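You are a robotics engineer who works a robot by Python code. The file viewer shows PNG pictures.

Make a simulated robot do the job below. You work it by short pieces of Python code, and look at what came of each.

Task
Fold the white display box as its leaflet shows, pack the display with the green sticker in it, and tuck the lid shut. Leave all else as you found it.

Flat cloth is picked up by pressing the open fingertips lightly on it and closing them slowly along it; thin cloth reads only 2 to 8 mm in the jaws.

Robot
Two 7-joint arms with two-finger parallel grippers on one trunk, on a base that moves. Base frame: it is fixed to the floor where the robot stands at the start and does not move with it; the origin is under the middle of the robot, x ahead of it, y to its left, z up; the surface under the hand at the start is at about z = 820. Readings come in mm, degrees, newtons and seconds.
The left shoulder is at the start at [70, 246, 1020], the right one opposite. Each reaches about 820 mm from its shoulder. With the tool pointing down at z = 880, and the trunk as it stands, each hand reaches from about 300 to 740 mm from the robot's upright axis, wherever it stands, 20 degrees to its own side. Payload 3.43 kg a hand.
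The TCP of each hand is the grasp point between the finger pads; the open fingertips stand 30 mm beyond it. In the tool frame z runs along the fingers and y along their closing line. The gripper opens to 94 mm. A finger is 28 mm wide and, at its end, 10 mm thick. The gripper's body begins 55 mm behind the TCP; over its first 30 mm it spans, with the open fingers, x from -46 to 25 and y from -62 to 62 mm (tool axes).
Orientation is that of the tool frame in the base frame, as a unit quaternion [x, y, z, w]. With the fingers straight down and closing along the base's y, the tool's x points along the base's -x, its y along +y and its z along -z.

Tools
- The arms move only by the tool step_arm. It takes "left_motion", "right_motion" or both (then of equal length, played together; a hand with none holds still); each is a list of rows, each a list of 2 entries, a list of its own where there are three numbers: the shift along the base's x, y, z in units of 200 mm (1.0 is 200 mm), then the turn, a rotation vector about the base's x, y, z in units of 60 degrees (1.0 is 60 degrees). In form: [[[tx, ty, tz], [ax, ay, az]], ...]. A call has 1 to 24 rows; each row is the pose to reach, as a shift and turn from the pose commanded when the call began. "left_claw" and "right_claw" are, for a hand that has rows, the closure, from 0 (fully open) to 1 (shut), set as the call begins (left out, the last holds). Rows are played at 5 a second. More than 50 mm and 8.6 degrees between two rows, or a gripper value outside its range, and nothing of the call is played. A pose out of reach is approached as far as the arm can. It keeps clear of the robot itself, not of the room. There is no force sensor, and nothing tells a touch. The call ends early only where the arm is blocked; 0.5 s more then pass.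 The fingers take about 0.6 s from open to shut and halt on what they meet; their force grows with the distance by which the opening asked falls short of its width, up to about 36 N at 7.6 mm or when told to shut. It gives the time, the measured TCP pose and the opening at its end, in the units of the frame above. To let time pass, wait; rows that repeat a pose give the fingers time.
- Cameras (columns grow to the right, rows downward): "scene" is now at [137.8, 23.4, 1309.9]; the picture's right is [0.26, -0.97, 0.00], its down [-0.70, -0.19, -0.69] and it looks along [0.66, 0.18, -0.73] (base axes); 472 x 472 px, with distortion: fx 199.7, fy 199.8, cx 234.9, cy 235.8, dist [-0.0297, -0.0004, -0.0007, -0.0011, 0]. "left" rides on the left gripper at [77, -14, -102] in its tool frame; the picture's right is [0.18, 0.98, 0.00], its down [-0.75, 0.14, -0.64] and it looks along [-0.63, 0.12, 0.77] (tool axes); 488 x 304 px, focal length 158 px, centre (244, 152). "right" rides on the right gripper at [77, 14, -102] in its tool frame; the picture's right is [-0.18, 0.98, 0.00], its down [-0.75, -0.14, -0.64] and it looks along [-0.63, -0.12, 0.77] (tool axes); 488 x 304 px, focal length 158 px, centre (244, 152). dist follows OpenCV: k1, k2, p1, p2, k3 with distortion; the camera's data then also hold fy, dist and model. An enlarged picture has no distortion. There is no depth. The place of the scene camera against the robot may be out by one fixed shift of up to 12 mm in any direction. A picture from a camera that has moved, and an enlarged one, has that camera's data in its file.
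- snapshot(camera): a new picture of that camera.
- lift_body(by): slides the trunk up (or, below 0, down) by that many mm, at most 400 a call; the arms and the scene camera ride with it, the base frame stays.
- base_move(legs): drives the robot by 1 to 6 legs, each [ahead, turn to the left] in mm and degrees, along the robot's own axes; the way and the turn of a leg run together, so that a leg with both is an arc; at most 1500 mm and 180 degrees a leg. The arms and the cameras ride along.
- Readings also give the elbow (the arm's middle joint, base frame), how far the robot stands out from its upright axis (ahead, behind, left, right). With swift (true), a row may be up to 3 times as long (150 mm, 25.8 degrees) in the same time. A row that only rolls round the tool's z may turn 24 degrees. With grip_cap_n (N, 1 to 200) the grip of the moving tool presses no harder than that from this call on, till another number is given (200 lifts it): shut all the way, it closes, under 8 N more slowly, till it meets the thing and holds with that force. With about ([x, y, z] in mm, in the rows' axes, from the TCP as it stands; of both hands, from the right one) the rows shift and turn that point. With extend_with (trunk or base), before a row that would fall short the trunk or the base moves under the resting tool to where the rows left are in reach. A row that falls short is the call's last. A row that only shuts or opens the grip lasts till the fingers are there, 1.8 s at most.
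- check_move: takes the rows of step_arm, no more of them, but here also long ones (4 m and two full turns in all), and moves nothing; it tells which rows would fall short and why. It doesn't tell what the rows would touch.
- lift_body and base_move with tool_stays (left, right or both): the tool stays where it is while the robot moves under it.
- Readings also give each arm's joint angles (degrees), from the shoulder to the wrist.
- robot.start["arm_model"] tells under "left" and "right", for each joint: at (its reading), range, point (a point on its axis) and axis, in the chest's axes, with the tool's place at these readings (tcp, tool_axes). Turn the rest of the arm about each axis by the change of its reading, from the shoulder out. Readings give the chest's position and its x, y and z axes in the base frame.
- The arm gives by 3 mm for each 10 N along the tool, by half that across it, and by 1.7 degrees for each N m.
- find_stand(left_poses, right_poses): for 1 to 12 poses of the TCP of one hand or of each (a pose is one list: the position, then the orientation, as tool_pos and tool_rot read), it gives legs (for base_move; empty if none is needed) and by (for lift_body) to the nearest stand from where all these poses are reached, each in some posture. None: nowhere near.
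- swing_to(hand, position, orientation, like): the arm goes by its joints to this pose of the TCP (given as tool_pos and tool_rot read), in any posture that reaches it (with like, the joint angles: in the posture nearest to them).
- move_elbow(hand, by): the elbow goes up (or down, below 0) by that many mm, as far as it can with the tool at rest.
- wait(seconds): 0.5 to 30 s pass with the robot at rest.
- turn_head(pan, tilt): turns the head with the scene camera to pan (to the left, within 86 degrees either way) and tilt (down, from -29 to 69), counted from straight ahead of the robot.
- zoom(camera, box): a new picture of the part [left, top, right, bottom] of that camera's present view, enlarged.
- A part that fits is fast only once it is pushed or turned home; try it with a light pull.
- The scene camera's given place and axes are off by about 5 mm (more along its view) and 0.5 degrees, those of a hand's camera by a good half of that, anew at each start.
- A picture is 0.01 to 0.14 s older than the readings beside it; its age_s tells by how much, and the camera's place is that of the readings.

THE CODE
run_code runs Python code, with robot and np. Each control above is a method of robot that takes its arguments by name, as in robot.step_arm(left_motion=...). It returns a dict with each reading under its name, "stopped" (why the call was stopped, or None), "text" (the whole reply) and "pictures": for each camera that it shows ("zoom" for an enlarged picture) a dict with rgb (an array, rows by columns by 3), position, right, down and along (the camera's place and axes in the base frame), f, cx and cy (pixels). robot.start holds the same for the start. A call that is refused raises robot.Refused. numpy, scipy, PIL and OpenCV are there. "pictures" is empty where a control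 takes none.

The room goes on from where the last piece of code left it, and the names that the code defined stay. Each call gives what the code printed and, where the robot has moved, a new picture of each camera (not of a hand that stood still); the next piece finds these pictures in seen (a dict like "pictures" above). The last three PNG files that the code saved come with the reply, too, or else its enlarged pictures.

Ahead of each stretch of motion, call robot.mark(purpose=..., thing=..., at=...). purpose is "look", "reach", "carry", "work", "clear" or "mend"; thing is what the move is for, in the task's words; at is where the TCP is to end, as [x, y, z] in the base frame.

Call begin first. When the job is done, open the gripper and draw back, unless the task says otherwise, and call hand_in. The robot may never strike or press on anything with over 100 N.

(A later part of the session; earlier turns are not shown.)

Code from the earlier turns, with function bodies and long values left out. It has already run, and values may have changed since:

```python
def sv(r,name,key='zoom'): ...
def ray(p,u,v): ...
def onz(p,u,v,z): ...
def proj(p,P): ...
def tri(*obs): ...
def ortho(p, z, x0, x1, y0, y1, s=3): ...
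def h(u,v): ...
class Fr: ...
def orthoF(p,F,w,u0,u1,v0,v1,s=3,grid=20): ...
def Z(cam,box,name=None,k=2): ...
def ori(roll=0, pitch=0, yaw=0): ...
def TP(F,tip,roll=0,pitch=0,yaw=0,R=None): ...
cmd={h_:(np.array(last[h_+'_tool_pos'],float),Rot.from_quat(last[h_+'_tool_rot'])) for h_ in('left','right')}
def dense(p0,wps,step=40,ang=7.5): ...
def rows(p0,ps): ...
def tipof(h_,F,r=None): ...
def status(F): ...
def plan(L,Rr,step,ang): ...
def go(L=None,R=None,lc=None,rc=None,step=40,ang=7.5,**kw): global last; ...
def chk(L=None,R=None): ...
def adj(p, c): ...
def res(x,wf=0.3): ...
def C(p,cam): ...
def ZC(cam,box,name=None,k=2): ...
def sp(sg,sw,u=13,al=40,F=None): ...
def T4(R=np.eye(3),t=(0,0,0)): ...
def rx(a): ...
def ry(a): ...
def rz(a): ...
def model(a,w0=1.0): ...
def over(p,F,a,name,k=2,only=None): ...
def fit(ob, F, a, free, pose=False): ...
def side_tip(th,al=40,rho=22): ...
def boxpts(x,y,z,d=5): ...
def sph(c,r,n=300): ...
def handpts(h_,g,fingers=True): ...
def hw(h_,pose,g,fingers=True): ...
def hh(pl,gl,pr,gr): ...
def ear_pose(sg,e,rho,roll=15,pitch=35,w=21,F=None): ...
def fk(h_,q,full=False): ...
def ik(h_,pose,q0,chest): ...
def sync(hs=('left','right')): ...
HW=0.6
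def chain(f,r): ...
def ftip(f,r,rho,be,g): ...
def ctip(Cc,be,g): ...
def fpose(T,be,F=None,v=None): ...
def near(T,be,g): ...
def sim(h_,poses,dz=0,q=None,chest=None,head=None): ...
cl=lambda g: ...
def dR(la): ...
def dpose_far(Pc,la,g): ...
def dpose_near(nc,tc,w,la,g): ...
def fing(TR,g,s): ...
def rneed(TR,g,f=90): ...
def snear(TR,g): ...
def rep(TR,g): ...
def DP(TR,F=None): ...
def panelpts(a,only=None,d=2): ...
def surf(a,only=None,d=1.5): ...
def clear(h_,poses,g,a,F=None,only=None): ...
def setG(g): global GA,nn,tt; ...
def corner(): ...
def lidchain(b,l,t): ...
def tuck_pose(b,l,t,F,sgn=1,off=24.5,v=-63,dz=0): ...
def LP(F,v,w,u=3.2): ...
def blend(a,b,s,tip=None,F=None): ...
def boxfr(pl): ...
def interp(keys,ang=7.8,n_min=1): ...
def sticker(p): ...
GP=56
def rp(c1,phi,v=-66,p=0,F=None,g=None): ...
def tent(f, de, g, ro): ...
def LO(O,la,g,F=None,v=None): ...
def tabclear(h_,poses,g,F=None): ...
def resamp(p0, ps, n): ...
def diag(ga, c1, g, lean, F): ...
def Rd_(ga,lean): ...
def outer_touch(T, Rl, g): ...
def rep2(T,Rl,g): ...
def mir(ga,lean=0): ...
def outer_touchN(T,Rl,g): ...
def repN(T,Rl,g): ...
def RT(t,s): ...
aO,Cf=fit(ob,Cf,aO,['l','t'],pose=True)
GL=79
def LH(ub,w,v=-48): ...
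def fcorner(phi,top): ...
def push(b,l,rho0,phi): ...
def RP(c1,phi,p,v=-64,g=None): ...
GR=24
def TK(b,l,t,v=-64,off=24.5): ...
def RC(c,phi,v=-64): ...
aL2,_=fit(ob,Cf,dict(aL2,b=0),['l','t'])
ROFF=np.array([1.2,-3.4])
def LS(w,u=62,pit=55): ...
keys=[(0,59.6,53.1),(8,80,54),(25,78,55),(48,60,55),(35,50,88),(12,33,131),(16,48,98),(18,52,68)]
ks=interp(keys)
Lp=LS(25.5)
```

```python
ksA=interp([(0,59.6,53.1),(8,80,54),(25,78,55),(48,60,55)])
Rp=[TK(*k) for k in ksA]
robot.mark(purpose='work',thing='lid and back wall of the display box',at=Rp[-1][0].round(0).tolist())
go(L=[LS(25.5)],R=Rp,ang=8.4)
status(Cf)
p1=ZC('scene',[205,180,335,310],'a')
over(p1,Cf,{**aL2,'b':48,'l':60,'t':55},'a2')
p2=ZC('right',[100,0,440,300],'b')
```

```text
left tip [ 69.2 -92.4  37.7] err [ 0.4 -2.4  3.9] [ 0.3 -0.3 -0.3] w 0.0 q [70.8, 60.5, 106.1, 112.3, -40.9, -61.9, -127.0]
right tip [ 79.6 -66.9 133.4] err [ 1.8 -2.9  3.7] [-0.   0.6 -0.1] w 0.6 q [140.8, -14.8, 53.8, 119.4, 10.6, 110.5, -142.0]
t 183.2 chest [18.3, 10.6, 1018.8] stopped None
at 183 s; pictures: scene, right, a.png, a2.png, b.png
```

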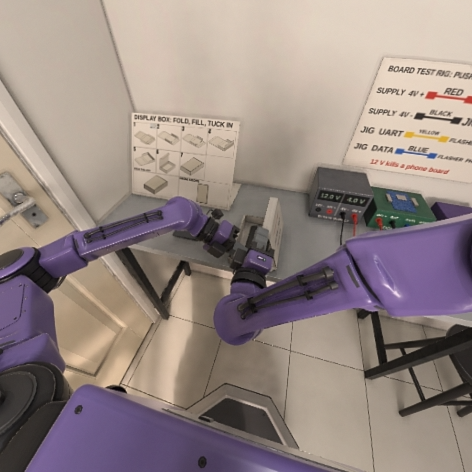

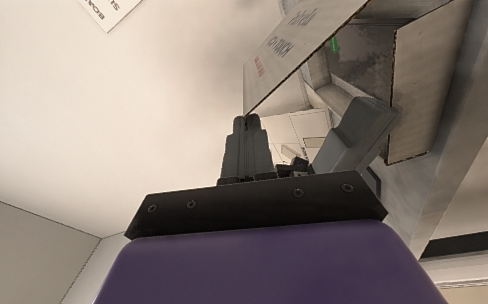

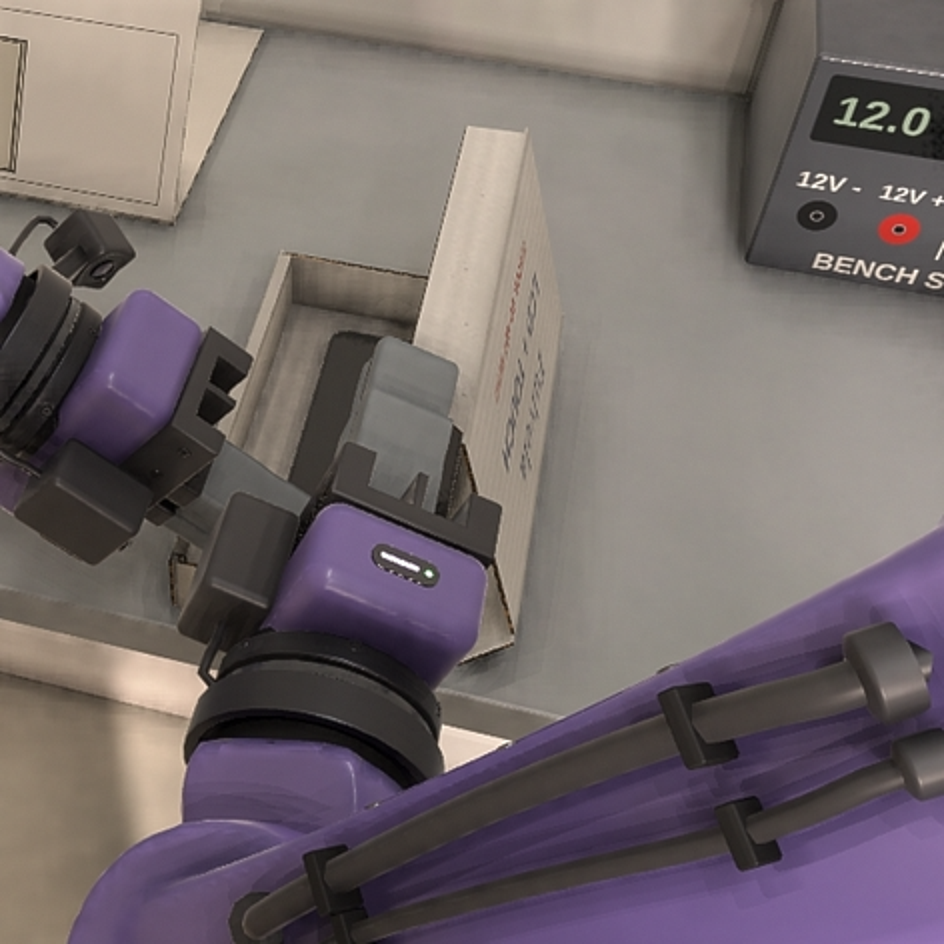

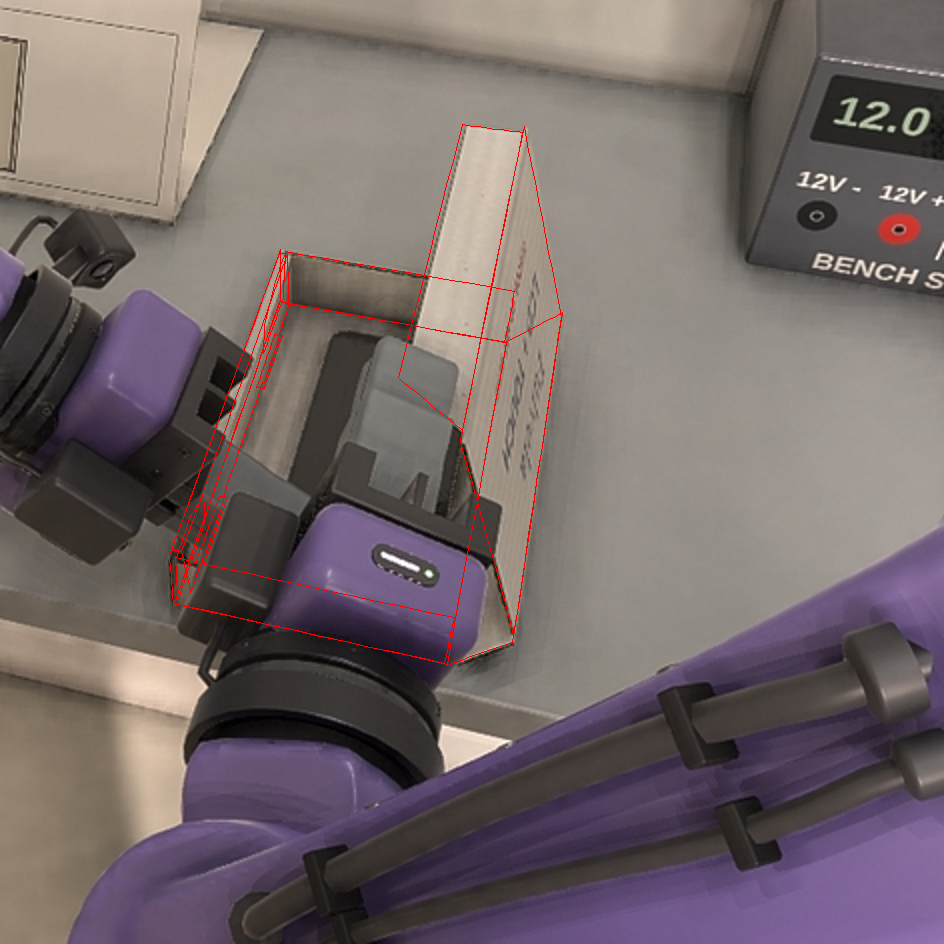

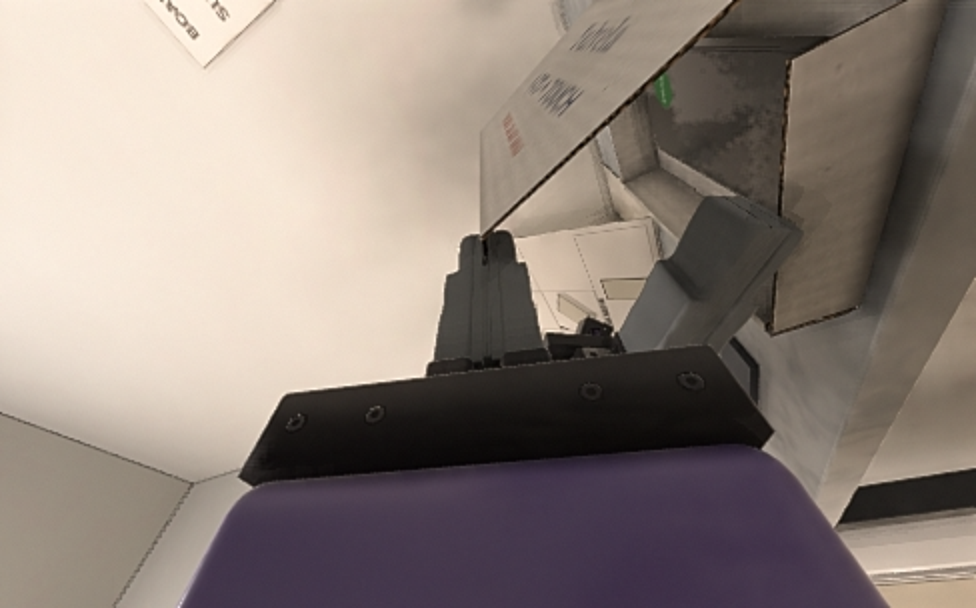

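```python
ZC('scene',[128,108,245,225],'a')
ZC('scene',[128,145,190,207],'b')
```

```text
at 183 s; pictures: a.png, b.png
```

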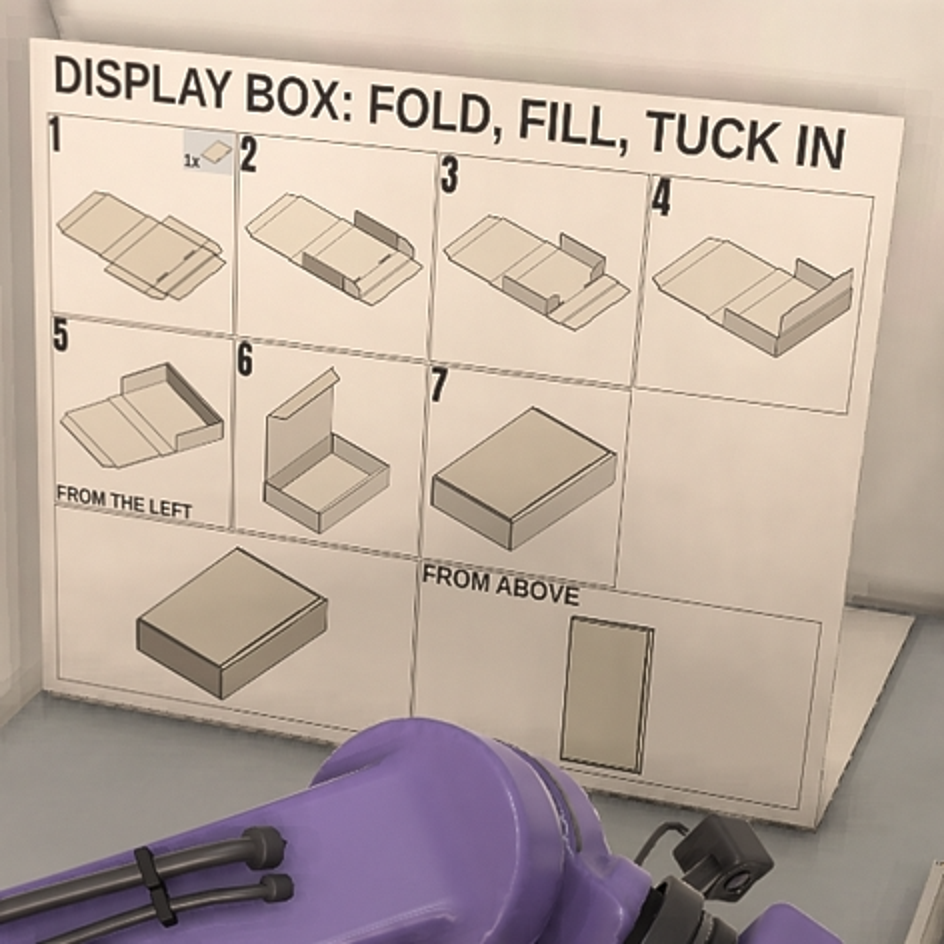

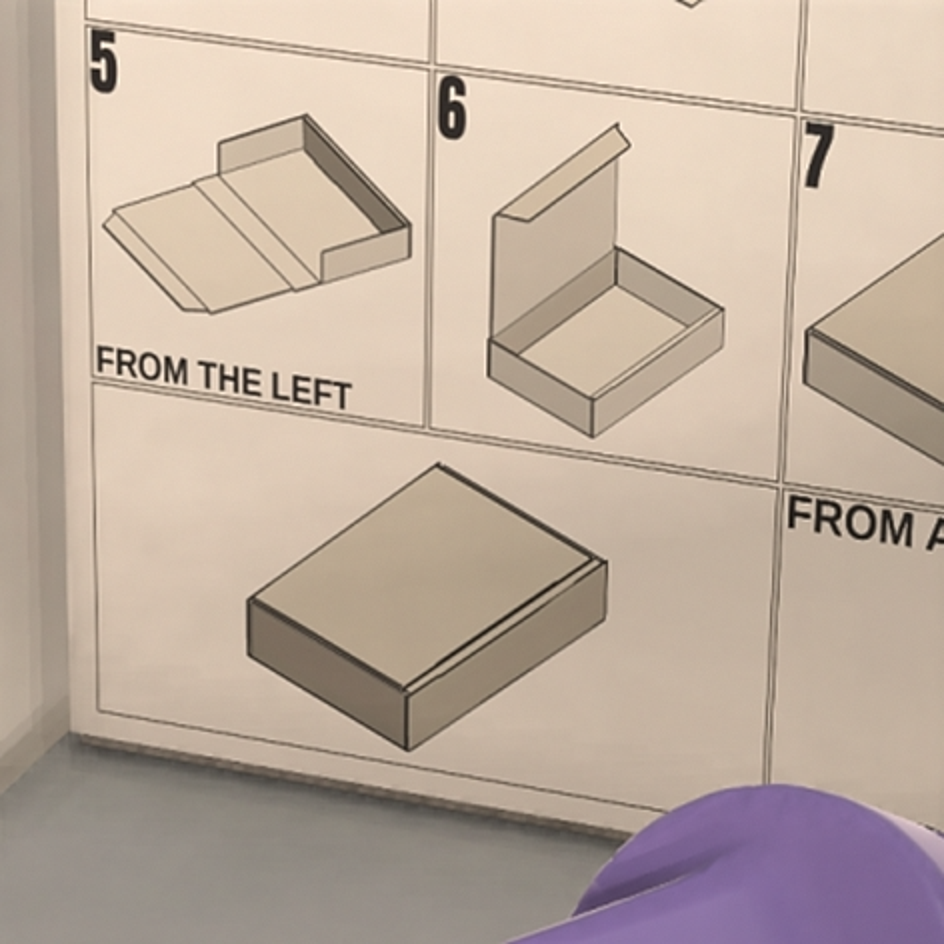

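```python
ksB=interp([(48,60,55),(35,50,88),(12,33,131),(16,48,98),(18,52,68)])
Rp=[TK(*k) for k in ksB]
robot.mark(purpose='work',thing='tuck flap of the display box',at=Rp[-1][0].round(0).tolist())
go(R=Rp[:7],ang=8.4)
status(Cf)
p1=ZC('scene',[205,180,335,310],'a')
over(p1,Cf,{**aL2,'b':12,'l':33,'t':131},'a2')
p2=ZC('right',[100,0,440,300],'b')
```

```text
left tip [ 69.3 -92.2  37.6] err [ 0.5 -2.3  3.7] [ 0.6 -0.4 -0.2] w 0.0 q [70.8, 60.4, 106.2, 112.2, -40.8, -61.9, -127.2]
right tip [192.5 -66.5  84.1] err [-2.1 -2.5  3.3] [0.1 0.6 0.2] w 0.6 q [142.9, -14.0, 36.6, 134.7, 0.2, 111.1, -135.6]
t 185.2 chest [16.9, 10.1, 1019.2] stopped None
at 185 s; pictures: scene, right, a.png, a2.png, b.png
```

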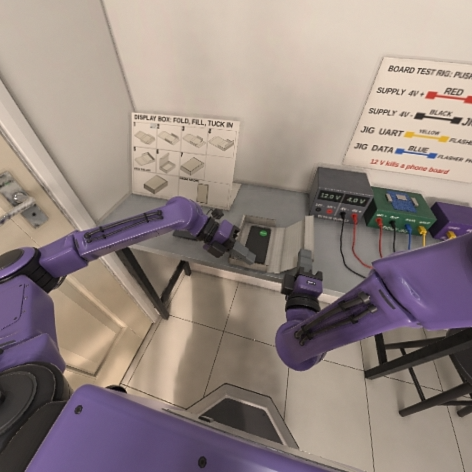

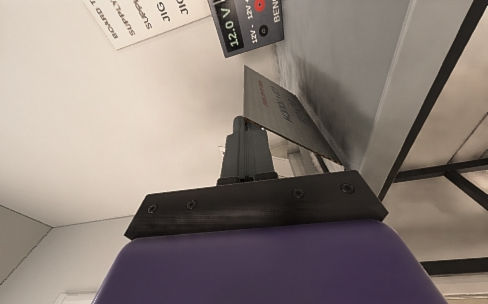

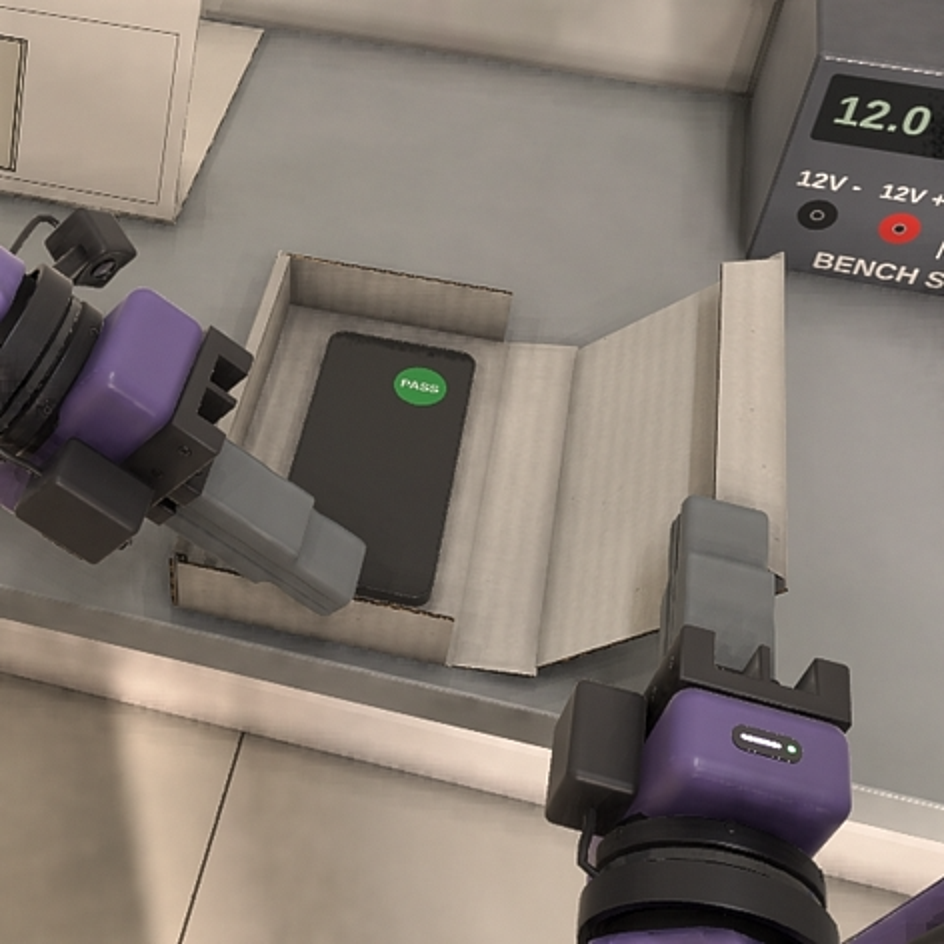

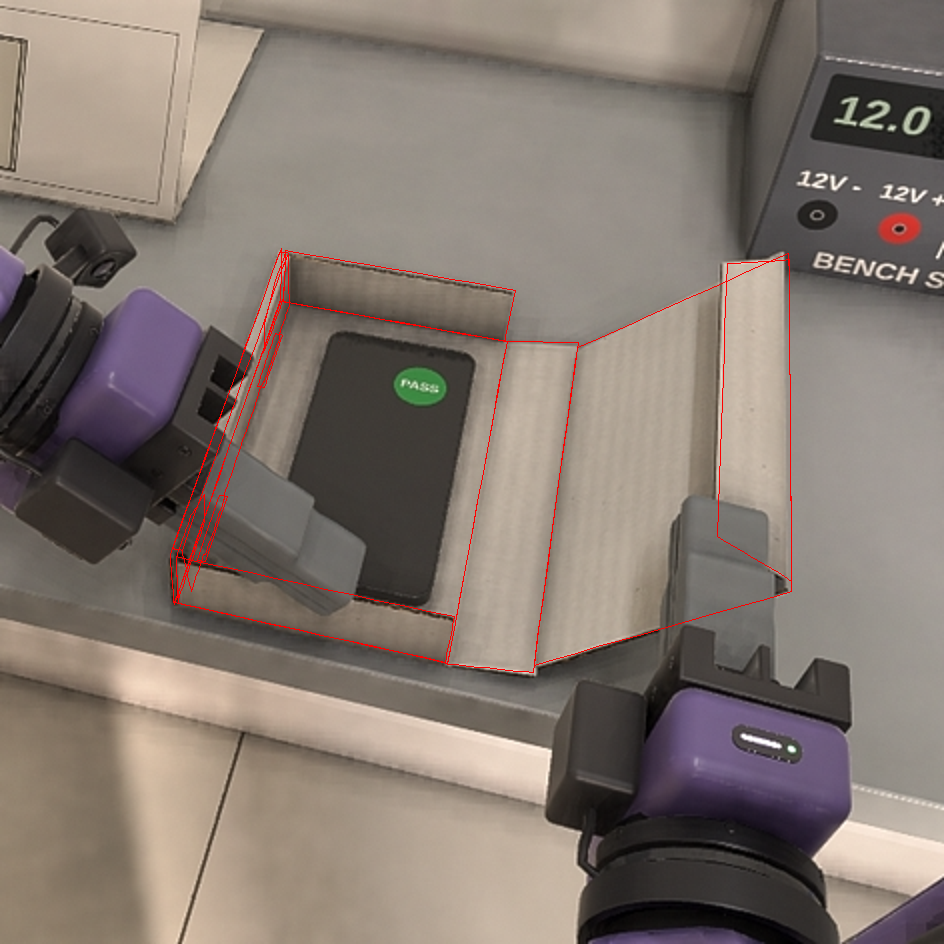

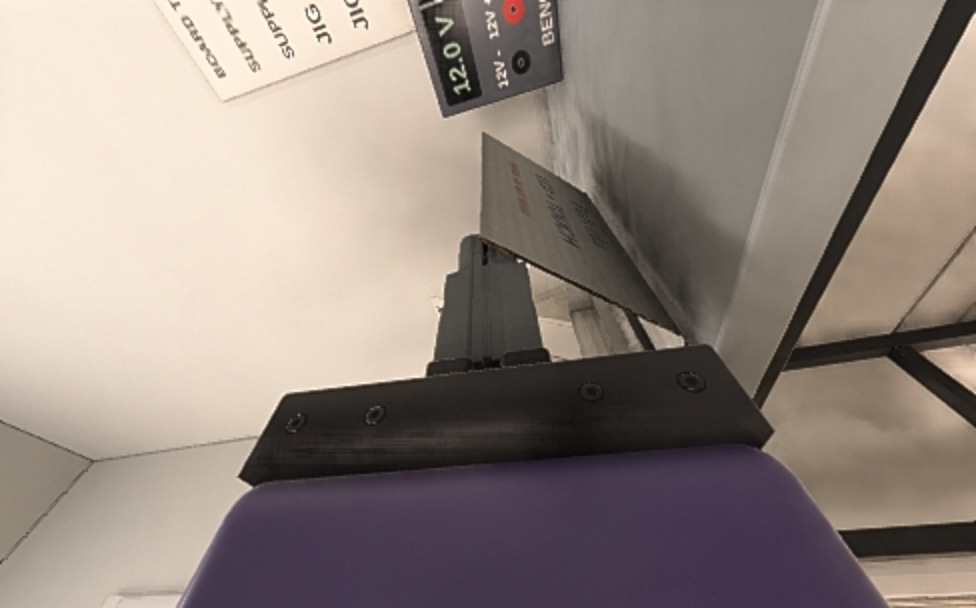

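```python
go(R=Rp[7:],ang=8.4)
robot.mark(purpose='clear',thing='tuck flap of the display box',at=Rp[-1][0].round(0).tolist())
go(R=[Rp[-1]],rc=cl(26))
status(Cf)
p1=ZC('scene',[205,180,335,310],'a')
over(p1,Cf,{**aL2,'b':18,'l':52,'t':68},'a2')
p2=ZC('right',[100,0,440,300],'b')
```

```text
left tip [ 69.4 -92.4  37.6] err [ 0.5 -2.5  3.7] [ 0.5 -0.5 -0.2] w 0.0 q [70.7, 60.4, 106.1, 112.2, -40.9, -61.8, -127.2]
right tip [161.8 -66.6 124.5] err [ 0.5 -2.6  1.2] [-0.2  0.2 -0.1] w 26.0 q [138.8, -1.5, 47.0, 132.9, -4.1, 116.2, -117.8]
t 188.4 chest [17.9, 9.9, 1020.6] stopped None
at 188 s; pictures: scene, right, a.png, a2.png, b.png
```

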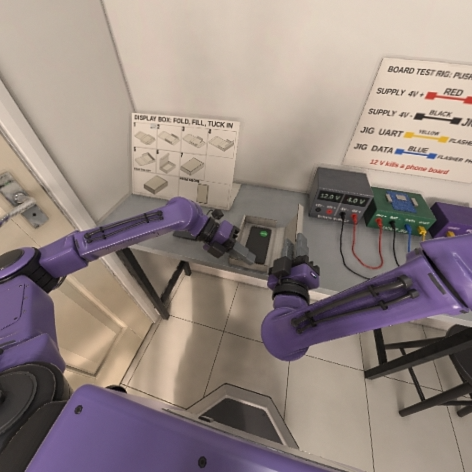

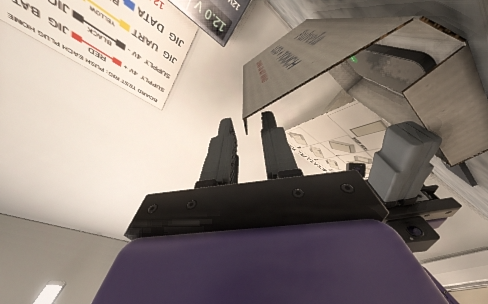

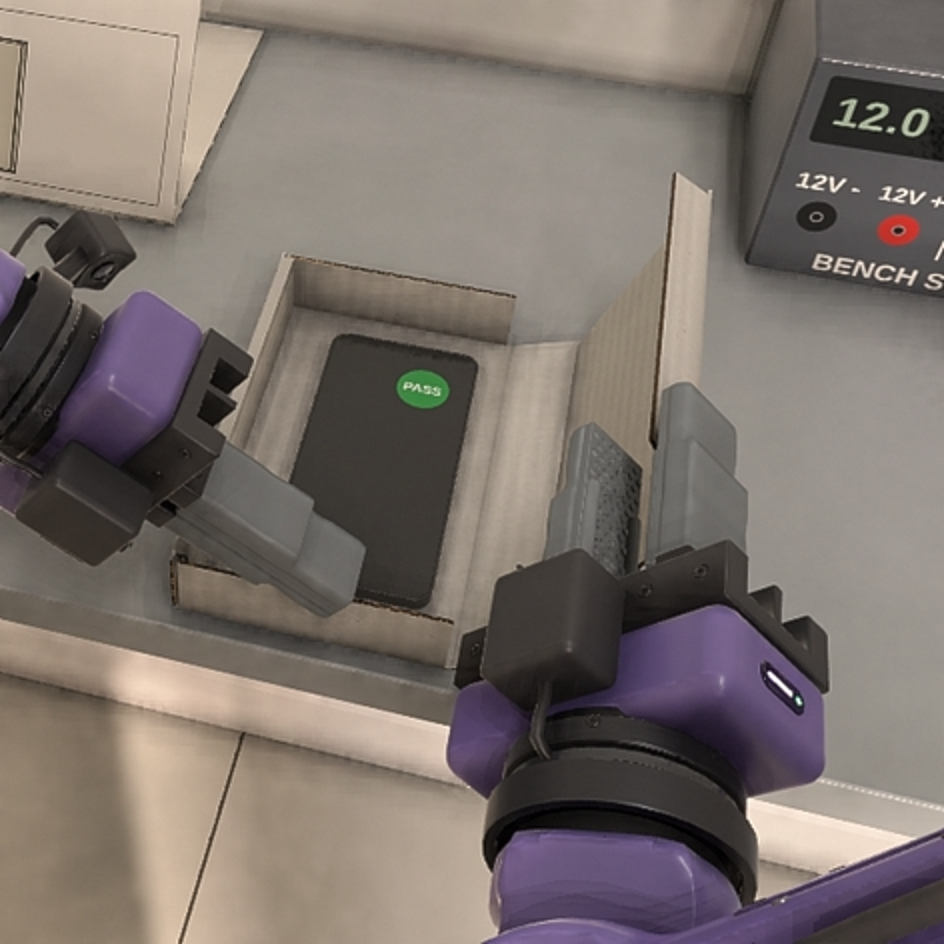

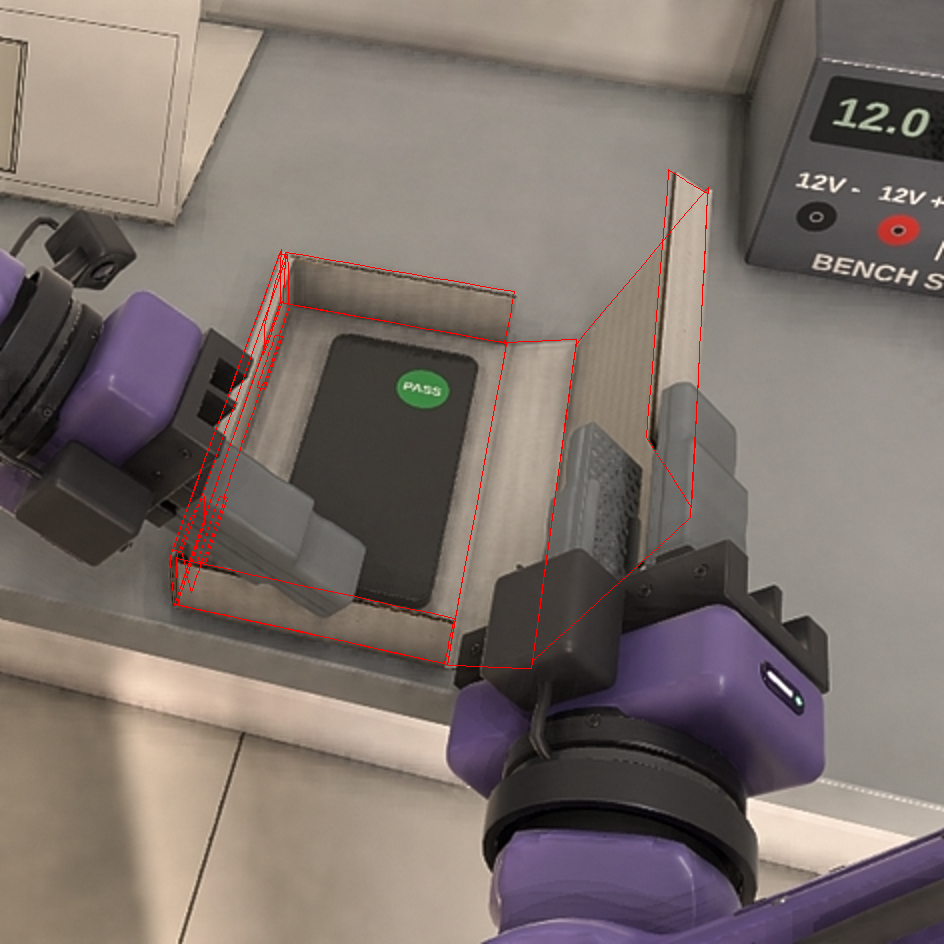

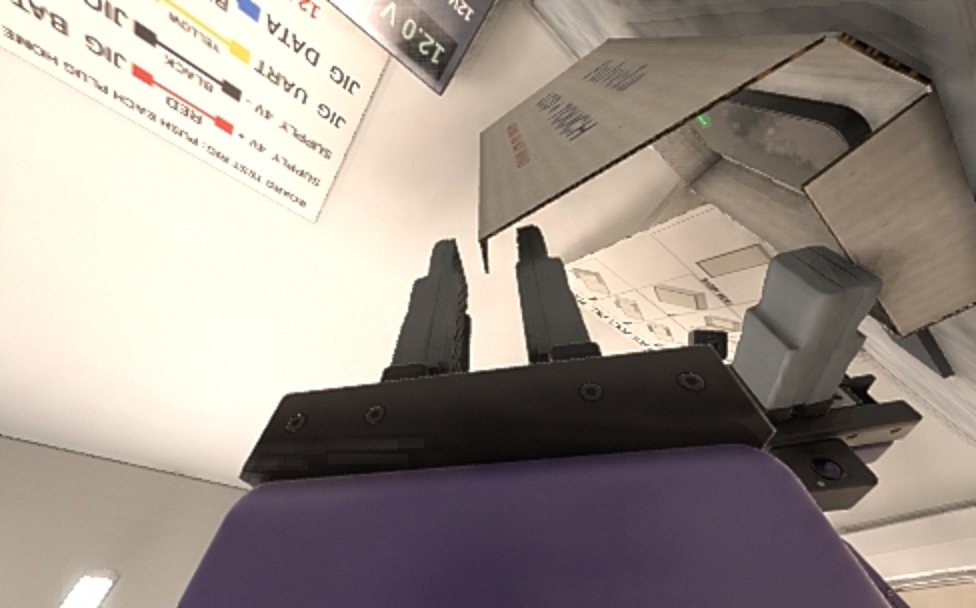

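```python
aL3,F3=fit([(p1,'lid',2,(712,191)),(p1,'tuck',2,(675,173)),(p1,'back',2,(580,342)),(p1,'tuck',1,(654,443)),(p1,'sideL',2,(516,296)),(p1,'sideR',2,(452,622)),(p1,'back',0,(448,667)),(p1,'front',1,(170,556))],Cf,{**aL2,'b':18,'l':52,'t':68},['b','l','t'],pose=True)
print(GL,GP,GR,HW)
```

```text
{'b': 17.3, 'l': 52.3, 't': 65.6, 'du': 0.6, 'dv': -0.7, 'dth': -0.3} res mm [0.2, 0.4, 0.3, -0.0, -0.5, 0.1, -0.6, -0.5, 0.4, -0.9, 0.7, -0.4, -0.5, 0.5, -0.1, 0.6]
79 56 24 0.6
at 188 s; pictures: none, as the robot has not moved
```

```python
Cf0=Cf; Cf=Fr(Cf.w([0.3,-0.5,0]),Cf.th-0.15)
ROFF=np.array([-0.5,-2.5])
PH=-24
c0=push(17.3,52.3,84,PH); print('c0',c0)
n0=np.array([np.sin(np.radians(69.6)),-np.cos(np.radians(69.6))])
Rw=TK(18,52,68,v=-97)
Rb0=RP(c0+7*n0,PH+8,8,v=-97,g=26)
Rb1=RP(c0+6*n0,PH,8,v=-64,g=26)
RA=dense(cmd['right'],[Rw,Rb0,Rb1],40,8.2)
print(len(RA)); chk(None,RA)
print('clr',clear('right',RA,26,aL3,Cf)); print('tab',tabclear('right',RA,26))
sim('right',RA)
```

```text
c0 [173.08498696  74.44921688]
10
every row is in reach
clr [16.0, 9.0, 8.0, 7.0, 7.0, 6.0, 5.0, 4.0, 8.0, 1.0]
tab [96.0, 91.0, 85.0, 80.0, 75.0, 70.0, 65.0, 55.0, 45.0, 41.0]
[ 141.   -5.   50.  137.   -2.  122. -118.] 0.0 elb [ 265. -201.  211.] wr [241. -27. -75.]
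[ 139.   -3.   50.  137.   -4.  124. -112.] 0.0 elb [ 275. -208.  203.] wr [241. -30. -79.]
[ 136.   -1.   49.  137.   -7.  125. -106.] 0.0 elb [ 284. -216.  195.] wr [241. -33. -83.]
[ 134.    0.   49.  138.  -10.  127. -100.] 0.0 elb [ 292. -226.  187.] wr [241. -37. -86.]
[131.   2.  49. 138. -12. 128. -94.] 0.0 elb [ 300. -236.  178.] wr [241. -41. -90.]
[129.   4.  49. 138. -15. 129. -88.] 0.0 elb [ 308. -247.  168.] wr [242. -46. -93.]
[127.   7.  48. 139. -18. 129. -82.] 0.0 elb [ 314. -259.  157.] wr [242. -52. -97.]
[124.   9.  48. 139. -21. 130. -77.] 0.0 elb [ 320. -271.  146.] wr [ 242.  -57. -100.]
[122.  12.  48. 140. -24. 130. -71.] 0.0 elb [ 325. -285.  134.] wr [ 243.  -64. -104.]
[117.  17.  49. 135. -26. 123. -65.] 0.0 elb [ 330. -310.  113.] wr [ 276.  -62. -106.]
at 188 s; pictures: scene
```

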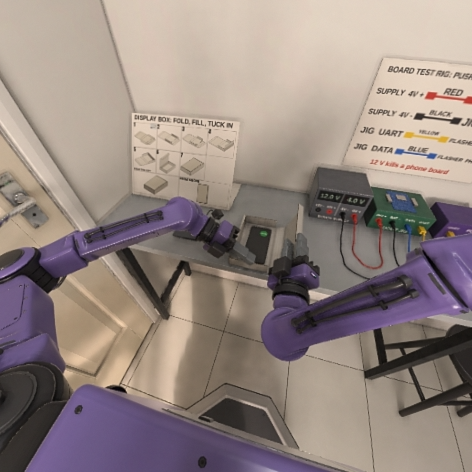

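```python
VR=-68
Rb0=RP(c0+8*n0,PH+8,8,v=-98,g=26)
Rb1=RP(c0+7*n0,PH,8,v=VR,g=26)
RA=dense(cmd['right'],[Rw,Rb0,Rb1],40,8.2)
L1=TP(Cf,[62,-86,50],R=ori(0,49,-90))
L2=TP(Cf,[-18,-56,58],R=ori(0,16.5,-90))
LA=dense(cmd['left'],[L1,L2],40,8.4)
LB=[TP(Cf,[-36,-49,55],R=ori(0,8.2,-90)),LH(2.7,50),LH(2.7,43),LH(2.7,36),LH(2.7,31)]
print(len(LA),len(RA))
print('L clr',clear('left',LA,0,aL3,Cf),clear('left',LB,GL,aL3,Cf),'R clr',clear('right',RA,26,aL3,Cf))
r=robot.check_move(left_motion=rows(cmd['left'],LA+LB),right_motion=rows(cmd['right'],RA))
print(r['text'])
if 'every row is in reach' in r['text'] and len(LA)==5:
    robot.mark(purpose='reach',thing='lid of the display box',at=RA[-1][0].round(0).tolist())
    ok=go(L=LA,R=RA[:5],step=45,ang=8.5)
    if ok: go(L=LB,R=RA[5:],lc=cl(GL),step=45,ang=8.5)
    status(Cf)
    p1=ZC('scene',[205,180,335,310],'a')
    over(p1,Cf,aL3,'a2')
```

```text
5 10
L clr [10.0, 12.0, 18.0, 18.0, 28.0] [27.0, 16.0, 9.0, 2.0, 1.0] R clr [16.0, 9.0, 8.0, 8.0, 8.0, 7.0, 6.0, 5.0, 10.0, 2.0]
every row is in reach
left tip [-45.7 -49.   33.3] err [-0.4 -3.1  2.3] [ 0.2  0.1 -0.3] w 78.9 q [99.9, 45.5, 86.6, 99.9, -45.7, -112.8, -89.2]
right tip [195.3 -72.2  63.7] err [-0.2 -4.2  1.5] [-0.   0.2  0.2] w 26.0 q [117.6, 17.3, 49.2, 136.5, -26.9, 124.7, -65.9]
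t 192.5 chest [16.6, 10.4, 1019.0] stopped None
at 193 s; pictures: scene, right, left, a.png, a2.png
```

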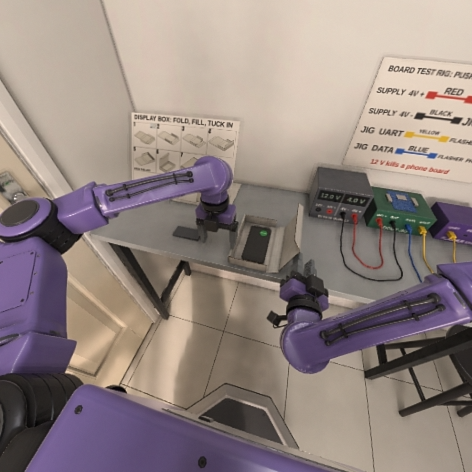

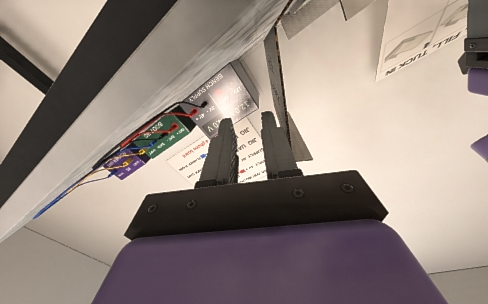

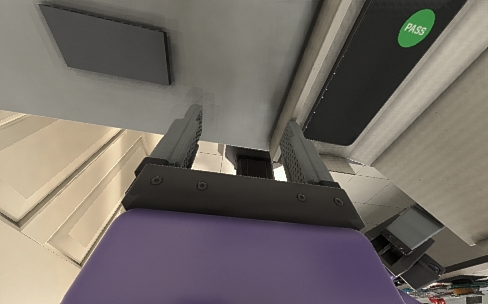

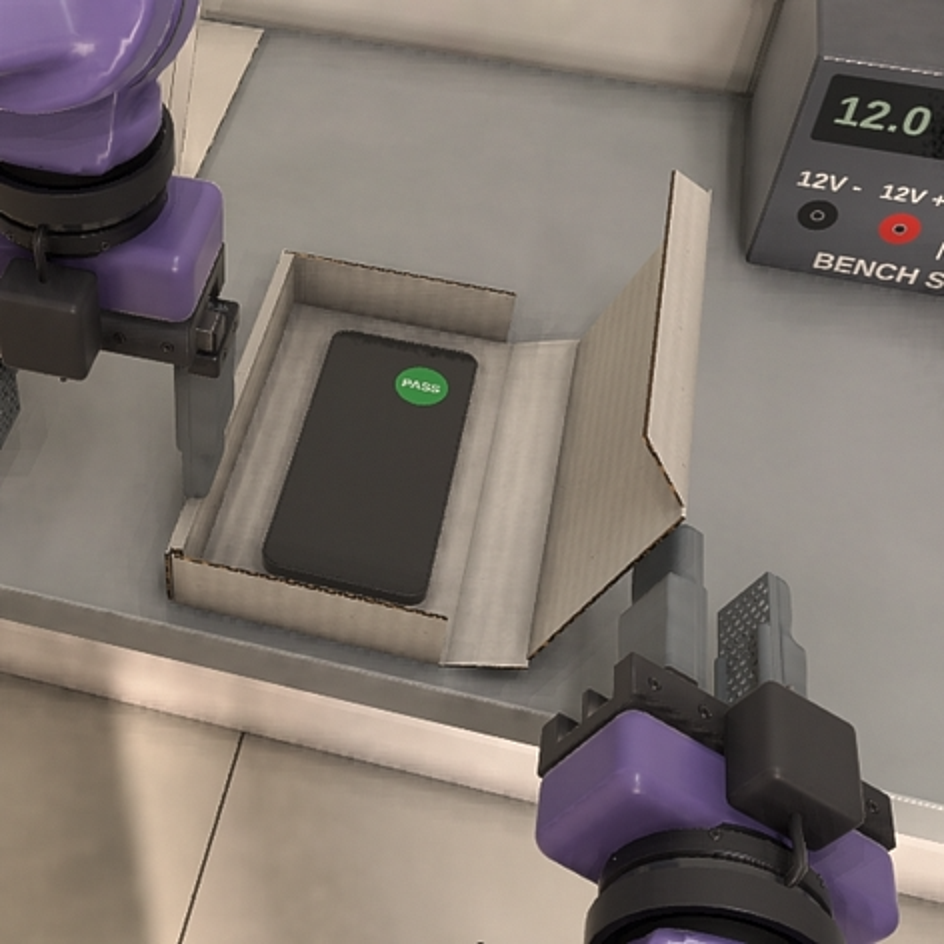

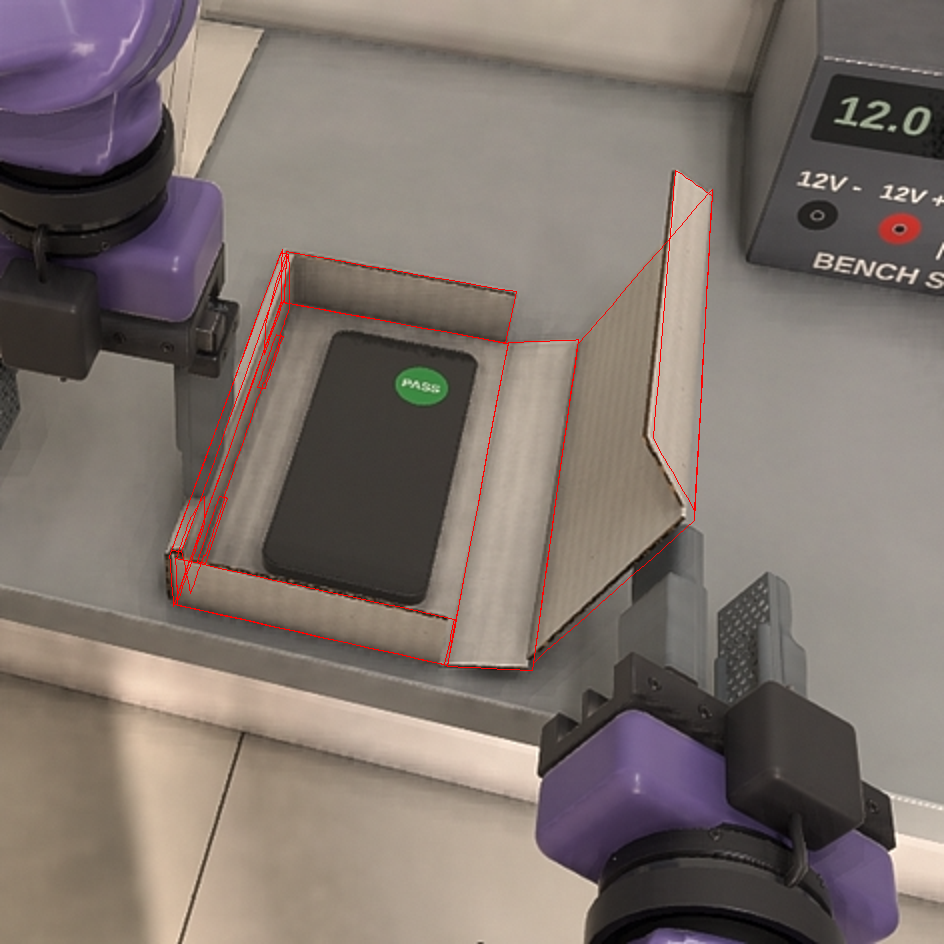

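```python
aL4,F4=fit([(p1,'lid',2,(711,191)),(p1,'tuck',2,(674,171)),(p1,'back',2,(580,340)),(p1,'tuck',1,(645,435)),(p1,'lid',1,(685,518)),(p1,'back',1,(528,664)),(p1,'sideL',2,(516,294)),(p1,'sideR',2,(447,618)),(p1,'back',0,(442,663)),(p1,'front',1,(166,551)),(p1,'front',2,(285,252))],Cf,aL3,['b','l','t'],pose=True)
pa=ZC('scene',[215,228,255,268],'a')
pb=ZC('left',[240,40,380,180],'b')
over(pb,F4,aL4,'b2')
print(tipof('left',F4))
```

```text
{'b': 18.6, 'l': 51.3, 't': 65.8, 'du': -0.8, 'dv': 1.7, 'dth': -0.8} res mm [0.4, -1.2, -0.0, -0.8, -0.3, -0.3, -0.1, 0.7, 0.2, 0.4, -0.8, 2.0, 0.7, -1.0, 0.7, -0.1, -0.1, 0.8, -0.2, 0.3, -0.5, -2.2]
[-44.13575721 -51.30596629  33.30030015]
at 193 s; pictures: a.png, b.png, b2.png
```

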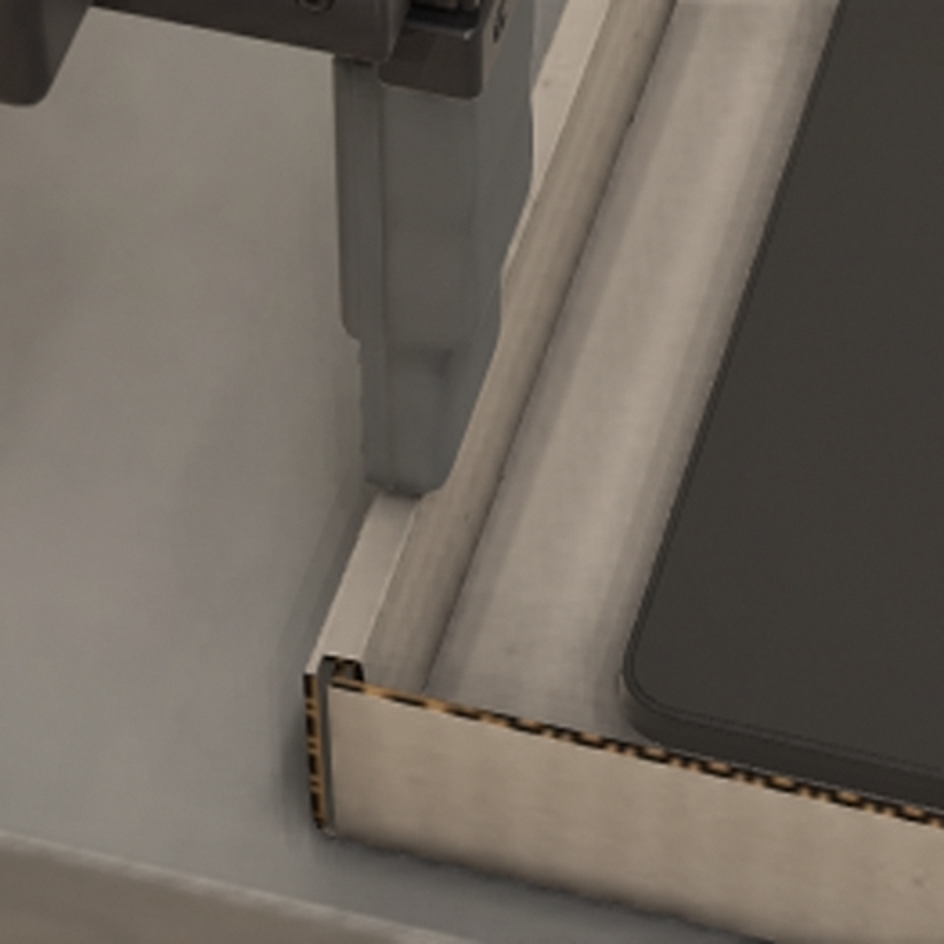

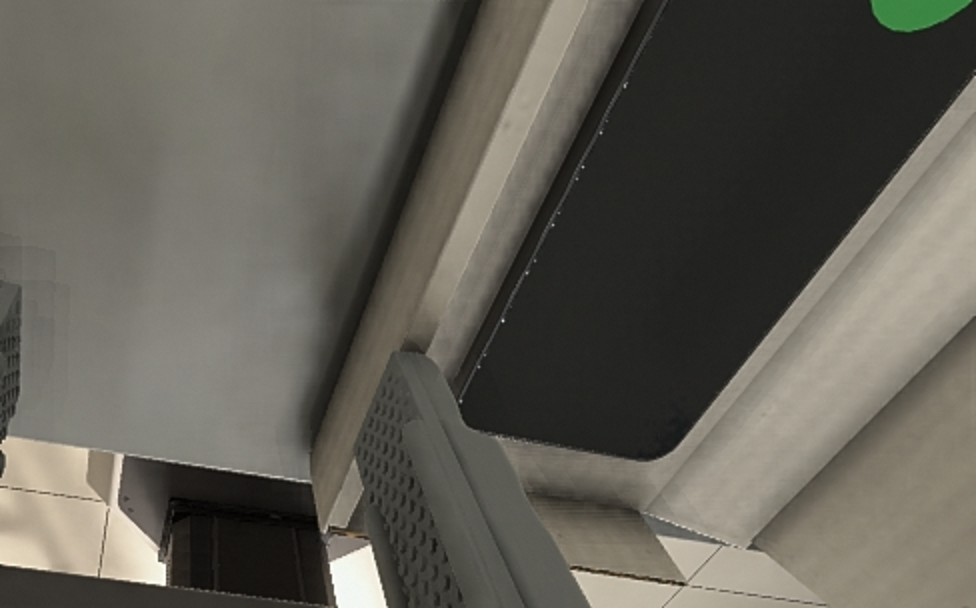

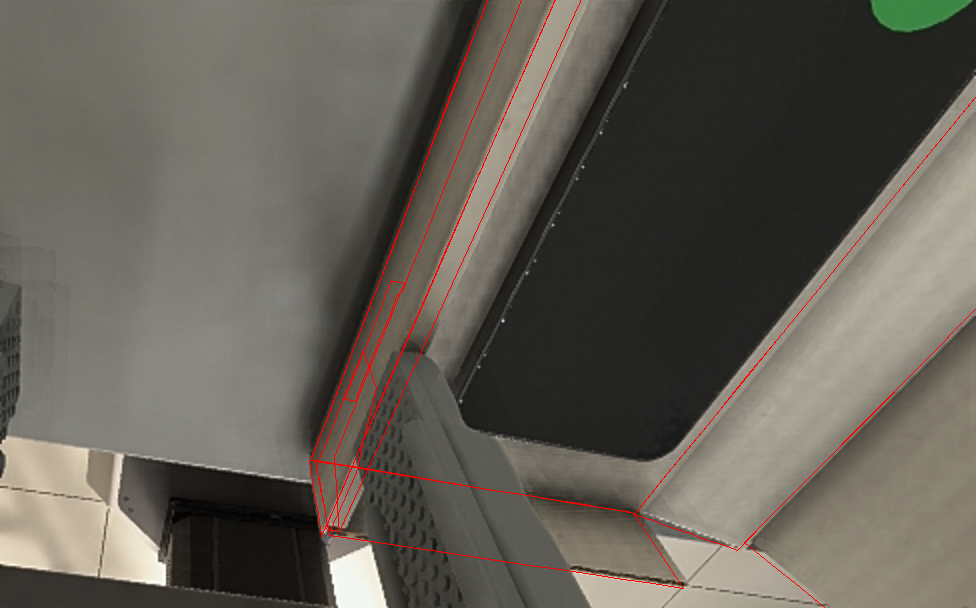

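```python
Cf=F4
ROFF=np.array([-0.3,-2.0])
kk=[(24,60),(30,71),(35,80),(40,89),(44,96),(48,102),(50,105)]
RB=[RP(push(b,l,84,PH),PH,8,v=VR+1,g=GP) for b,l in kk]
for (b,l),p in zip(kk,RB):
    a={**aL4,'b':b,'l':l}
    H,Kc,dl,dt=lidchain(b,l,65.7)
    print(b,l,Cf.l(p[0]).round(0),'tip',(Kc+25.5*dt).round(0),'hh',hh(cmd['left'],GL,p,GP),'walls',clear('right',[p],GP,a,Cf,only=['side','back']),'tab',tabclear('right',[p],GP),'L-tuck',clear('left',[cmd['left']],GL,a,Cf,only=['tuck','lid']))
r=robot.check_move(right_motion=rows(cmd['right'],RB)); print(r['text'])
if 'every row is in reach' in r['text']:
    robot.mark(purpose='work',thing='lid of the display box',at=RB[-1][0].round(0).tolist())
    go(R=RB,rc=cl(GP))
    status(Cf)
    p1=ZC('scene',[205,180,335,310],'a')
    over(p1,Cf,{**aL4,'b':50,'l':105},'a2')
    p2=ZC('right',[150,0,450,190],'b')
```

```text
24 60 [188. -97.  70.] tip [131. 132.] hh 135.0 walls [53.0] tab [38.0] L-tuck [119.0]
30 71 [169. -97.  73.] tip [ 95. 127.] hh 117.0 walls [46.0] tab [41.0] L-tuck [83.0]
35 80 [154. -97.  71.] tip [ 68. 115.] hh 102.0 walls [38.0] tab [39.0] L-tuck [56.0]
40 89 [140. -97.  66.] tip [45. 98.] hh 89.0 walls [28.0] tab [34.0] L-tuck [34.0]
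44 96 [131. -97.  60.] tip [31. 81.] hh 80.0 walls [18.0] tab [28.0] L-tuck [20.0]
48 102 [123. -97.  54.] tip [21. 63.] hh 72.0 walls [10.0] tab [21.0] L-tuck [10.0]
50 105 [120. -97.  50.] tip [17. 54.] hh 69.0 walls [7.0] tab [18.0] L-tuck [7.0]
every row is in reach
left tip [-44.  -51.3  33.2] err [-0.3 -3.2  2.2] [ 0.2  0.1 -0.2] w 78.9 q [99.8, 45.5, 86.6, 99.9, -45.8, -112.6, -89.2]
right tip [121.  -68.7  47.3] err [ 1.1 -1.7  1.5] [0.  0.4 0.1] w 55.9 q [111.5, 2.0, 55.2, 122.9, -22.7, 129.3, -68.5]
t 194.4 chest [17.5, 11.1, 1020.7] stopped None
at 194 s; pictures: scene, right, a.png, a2.png, b.png
```

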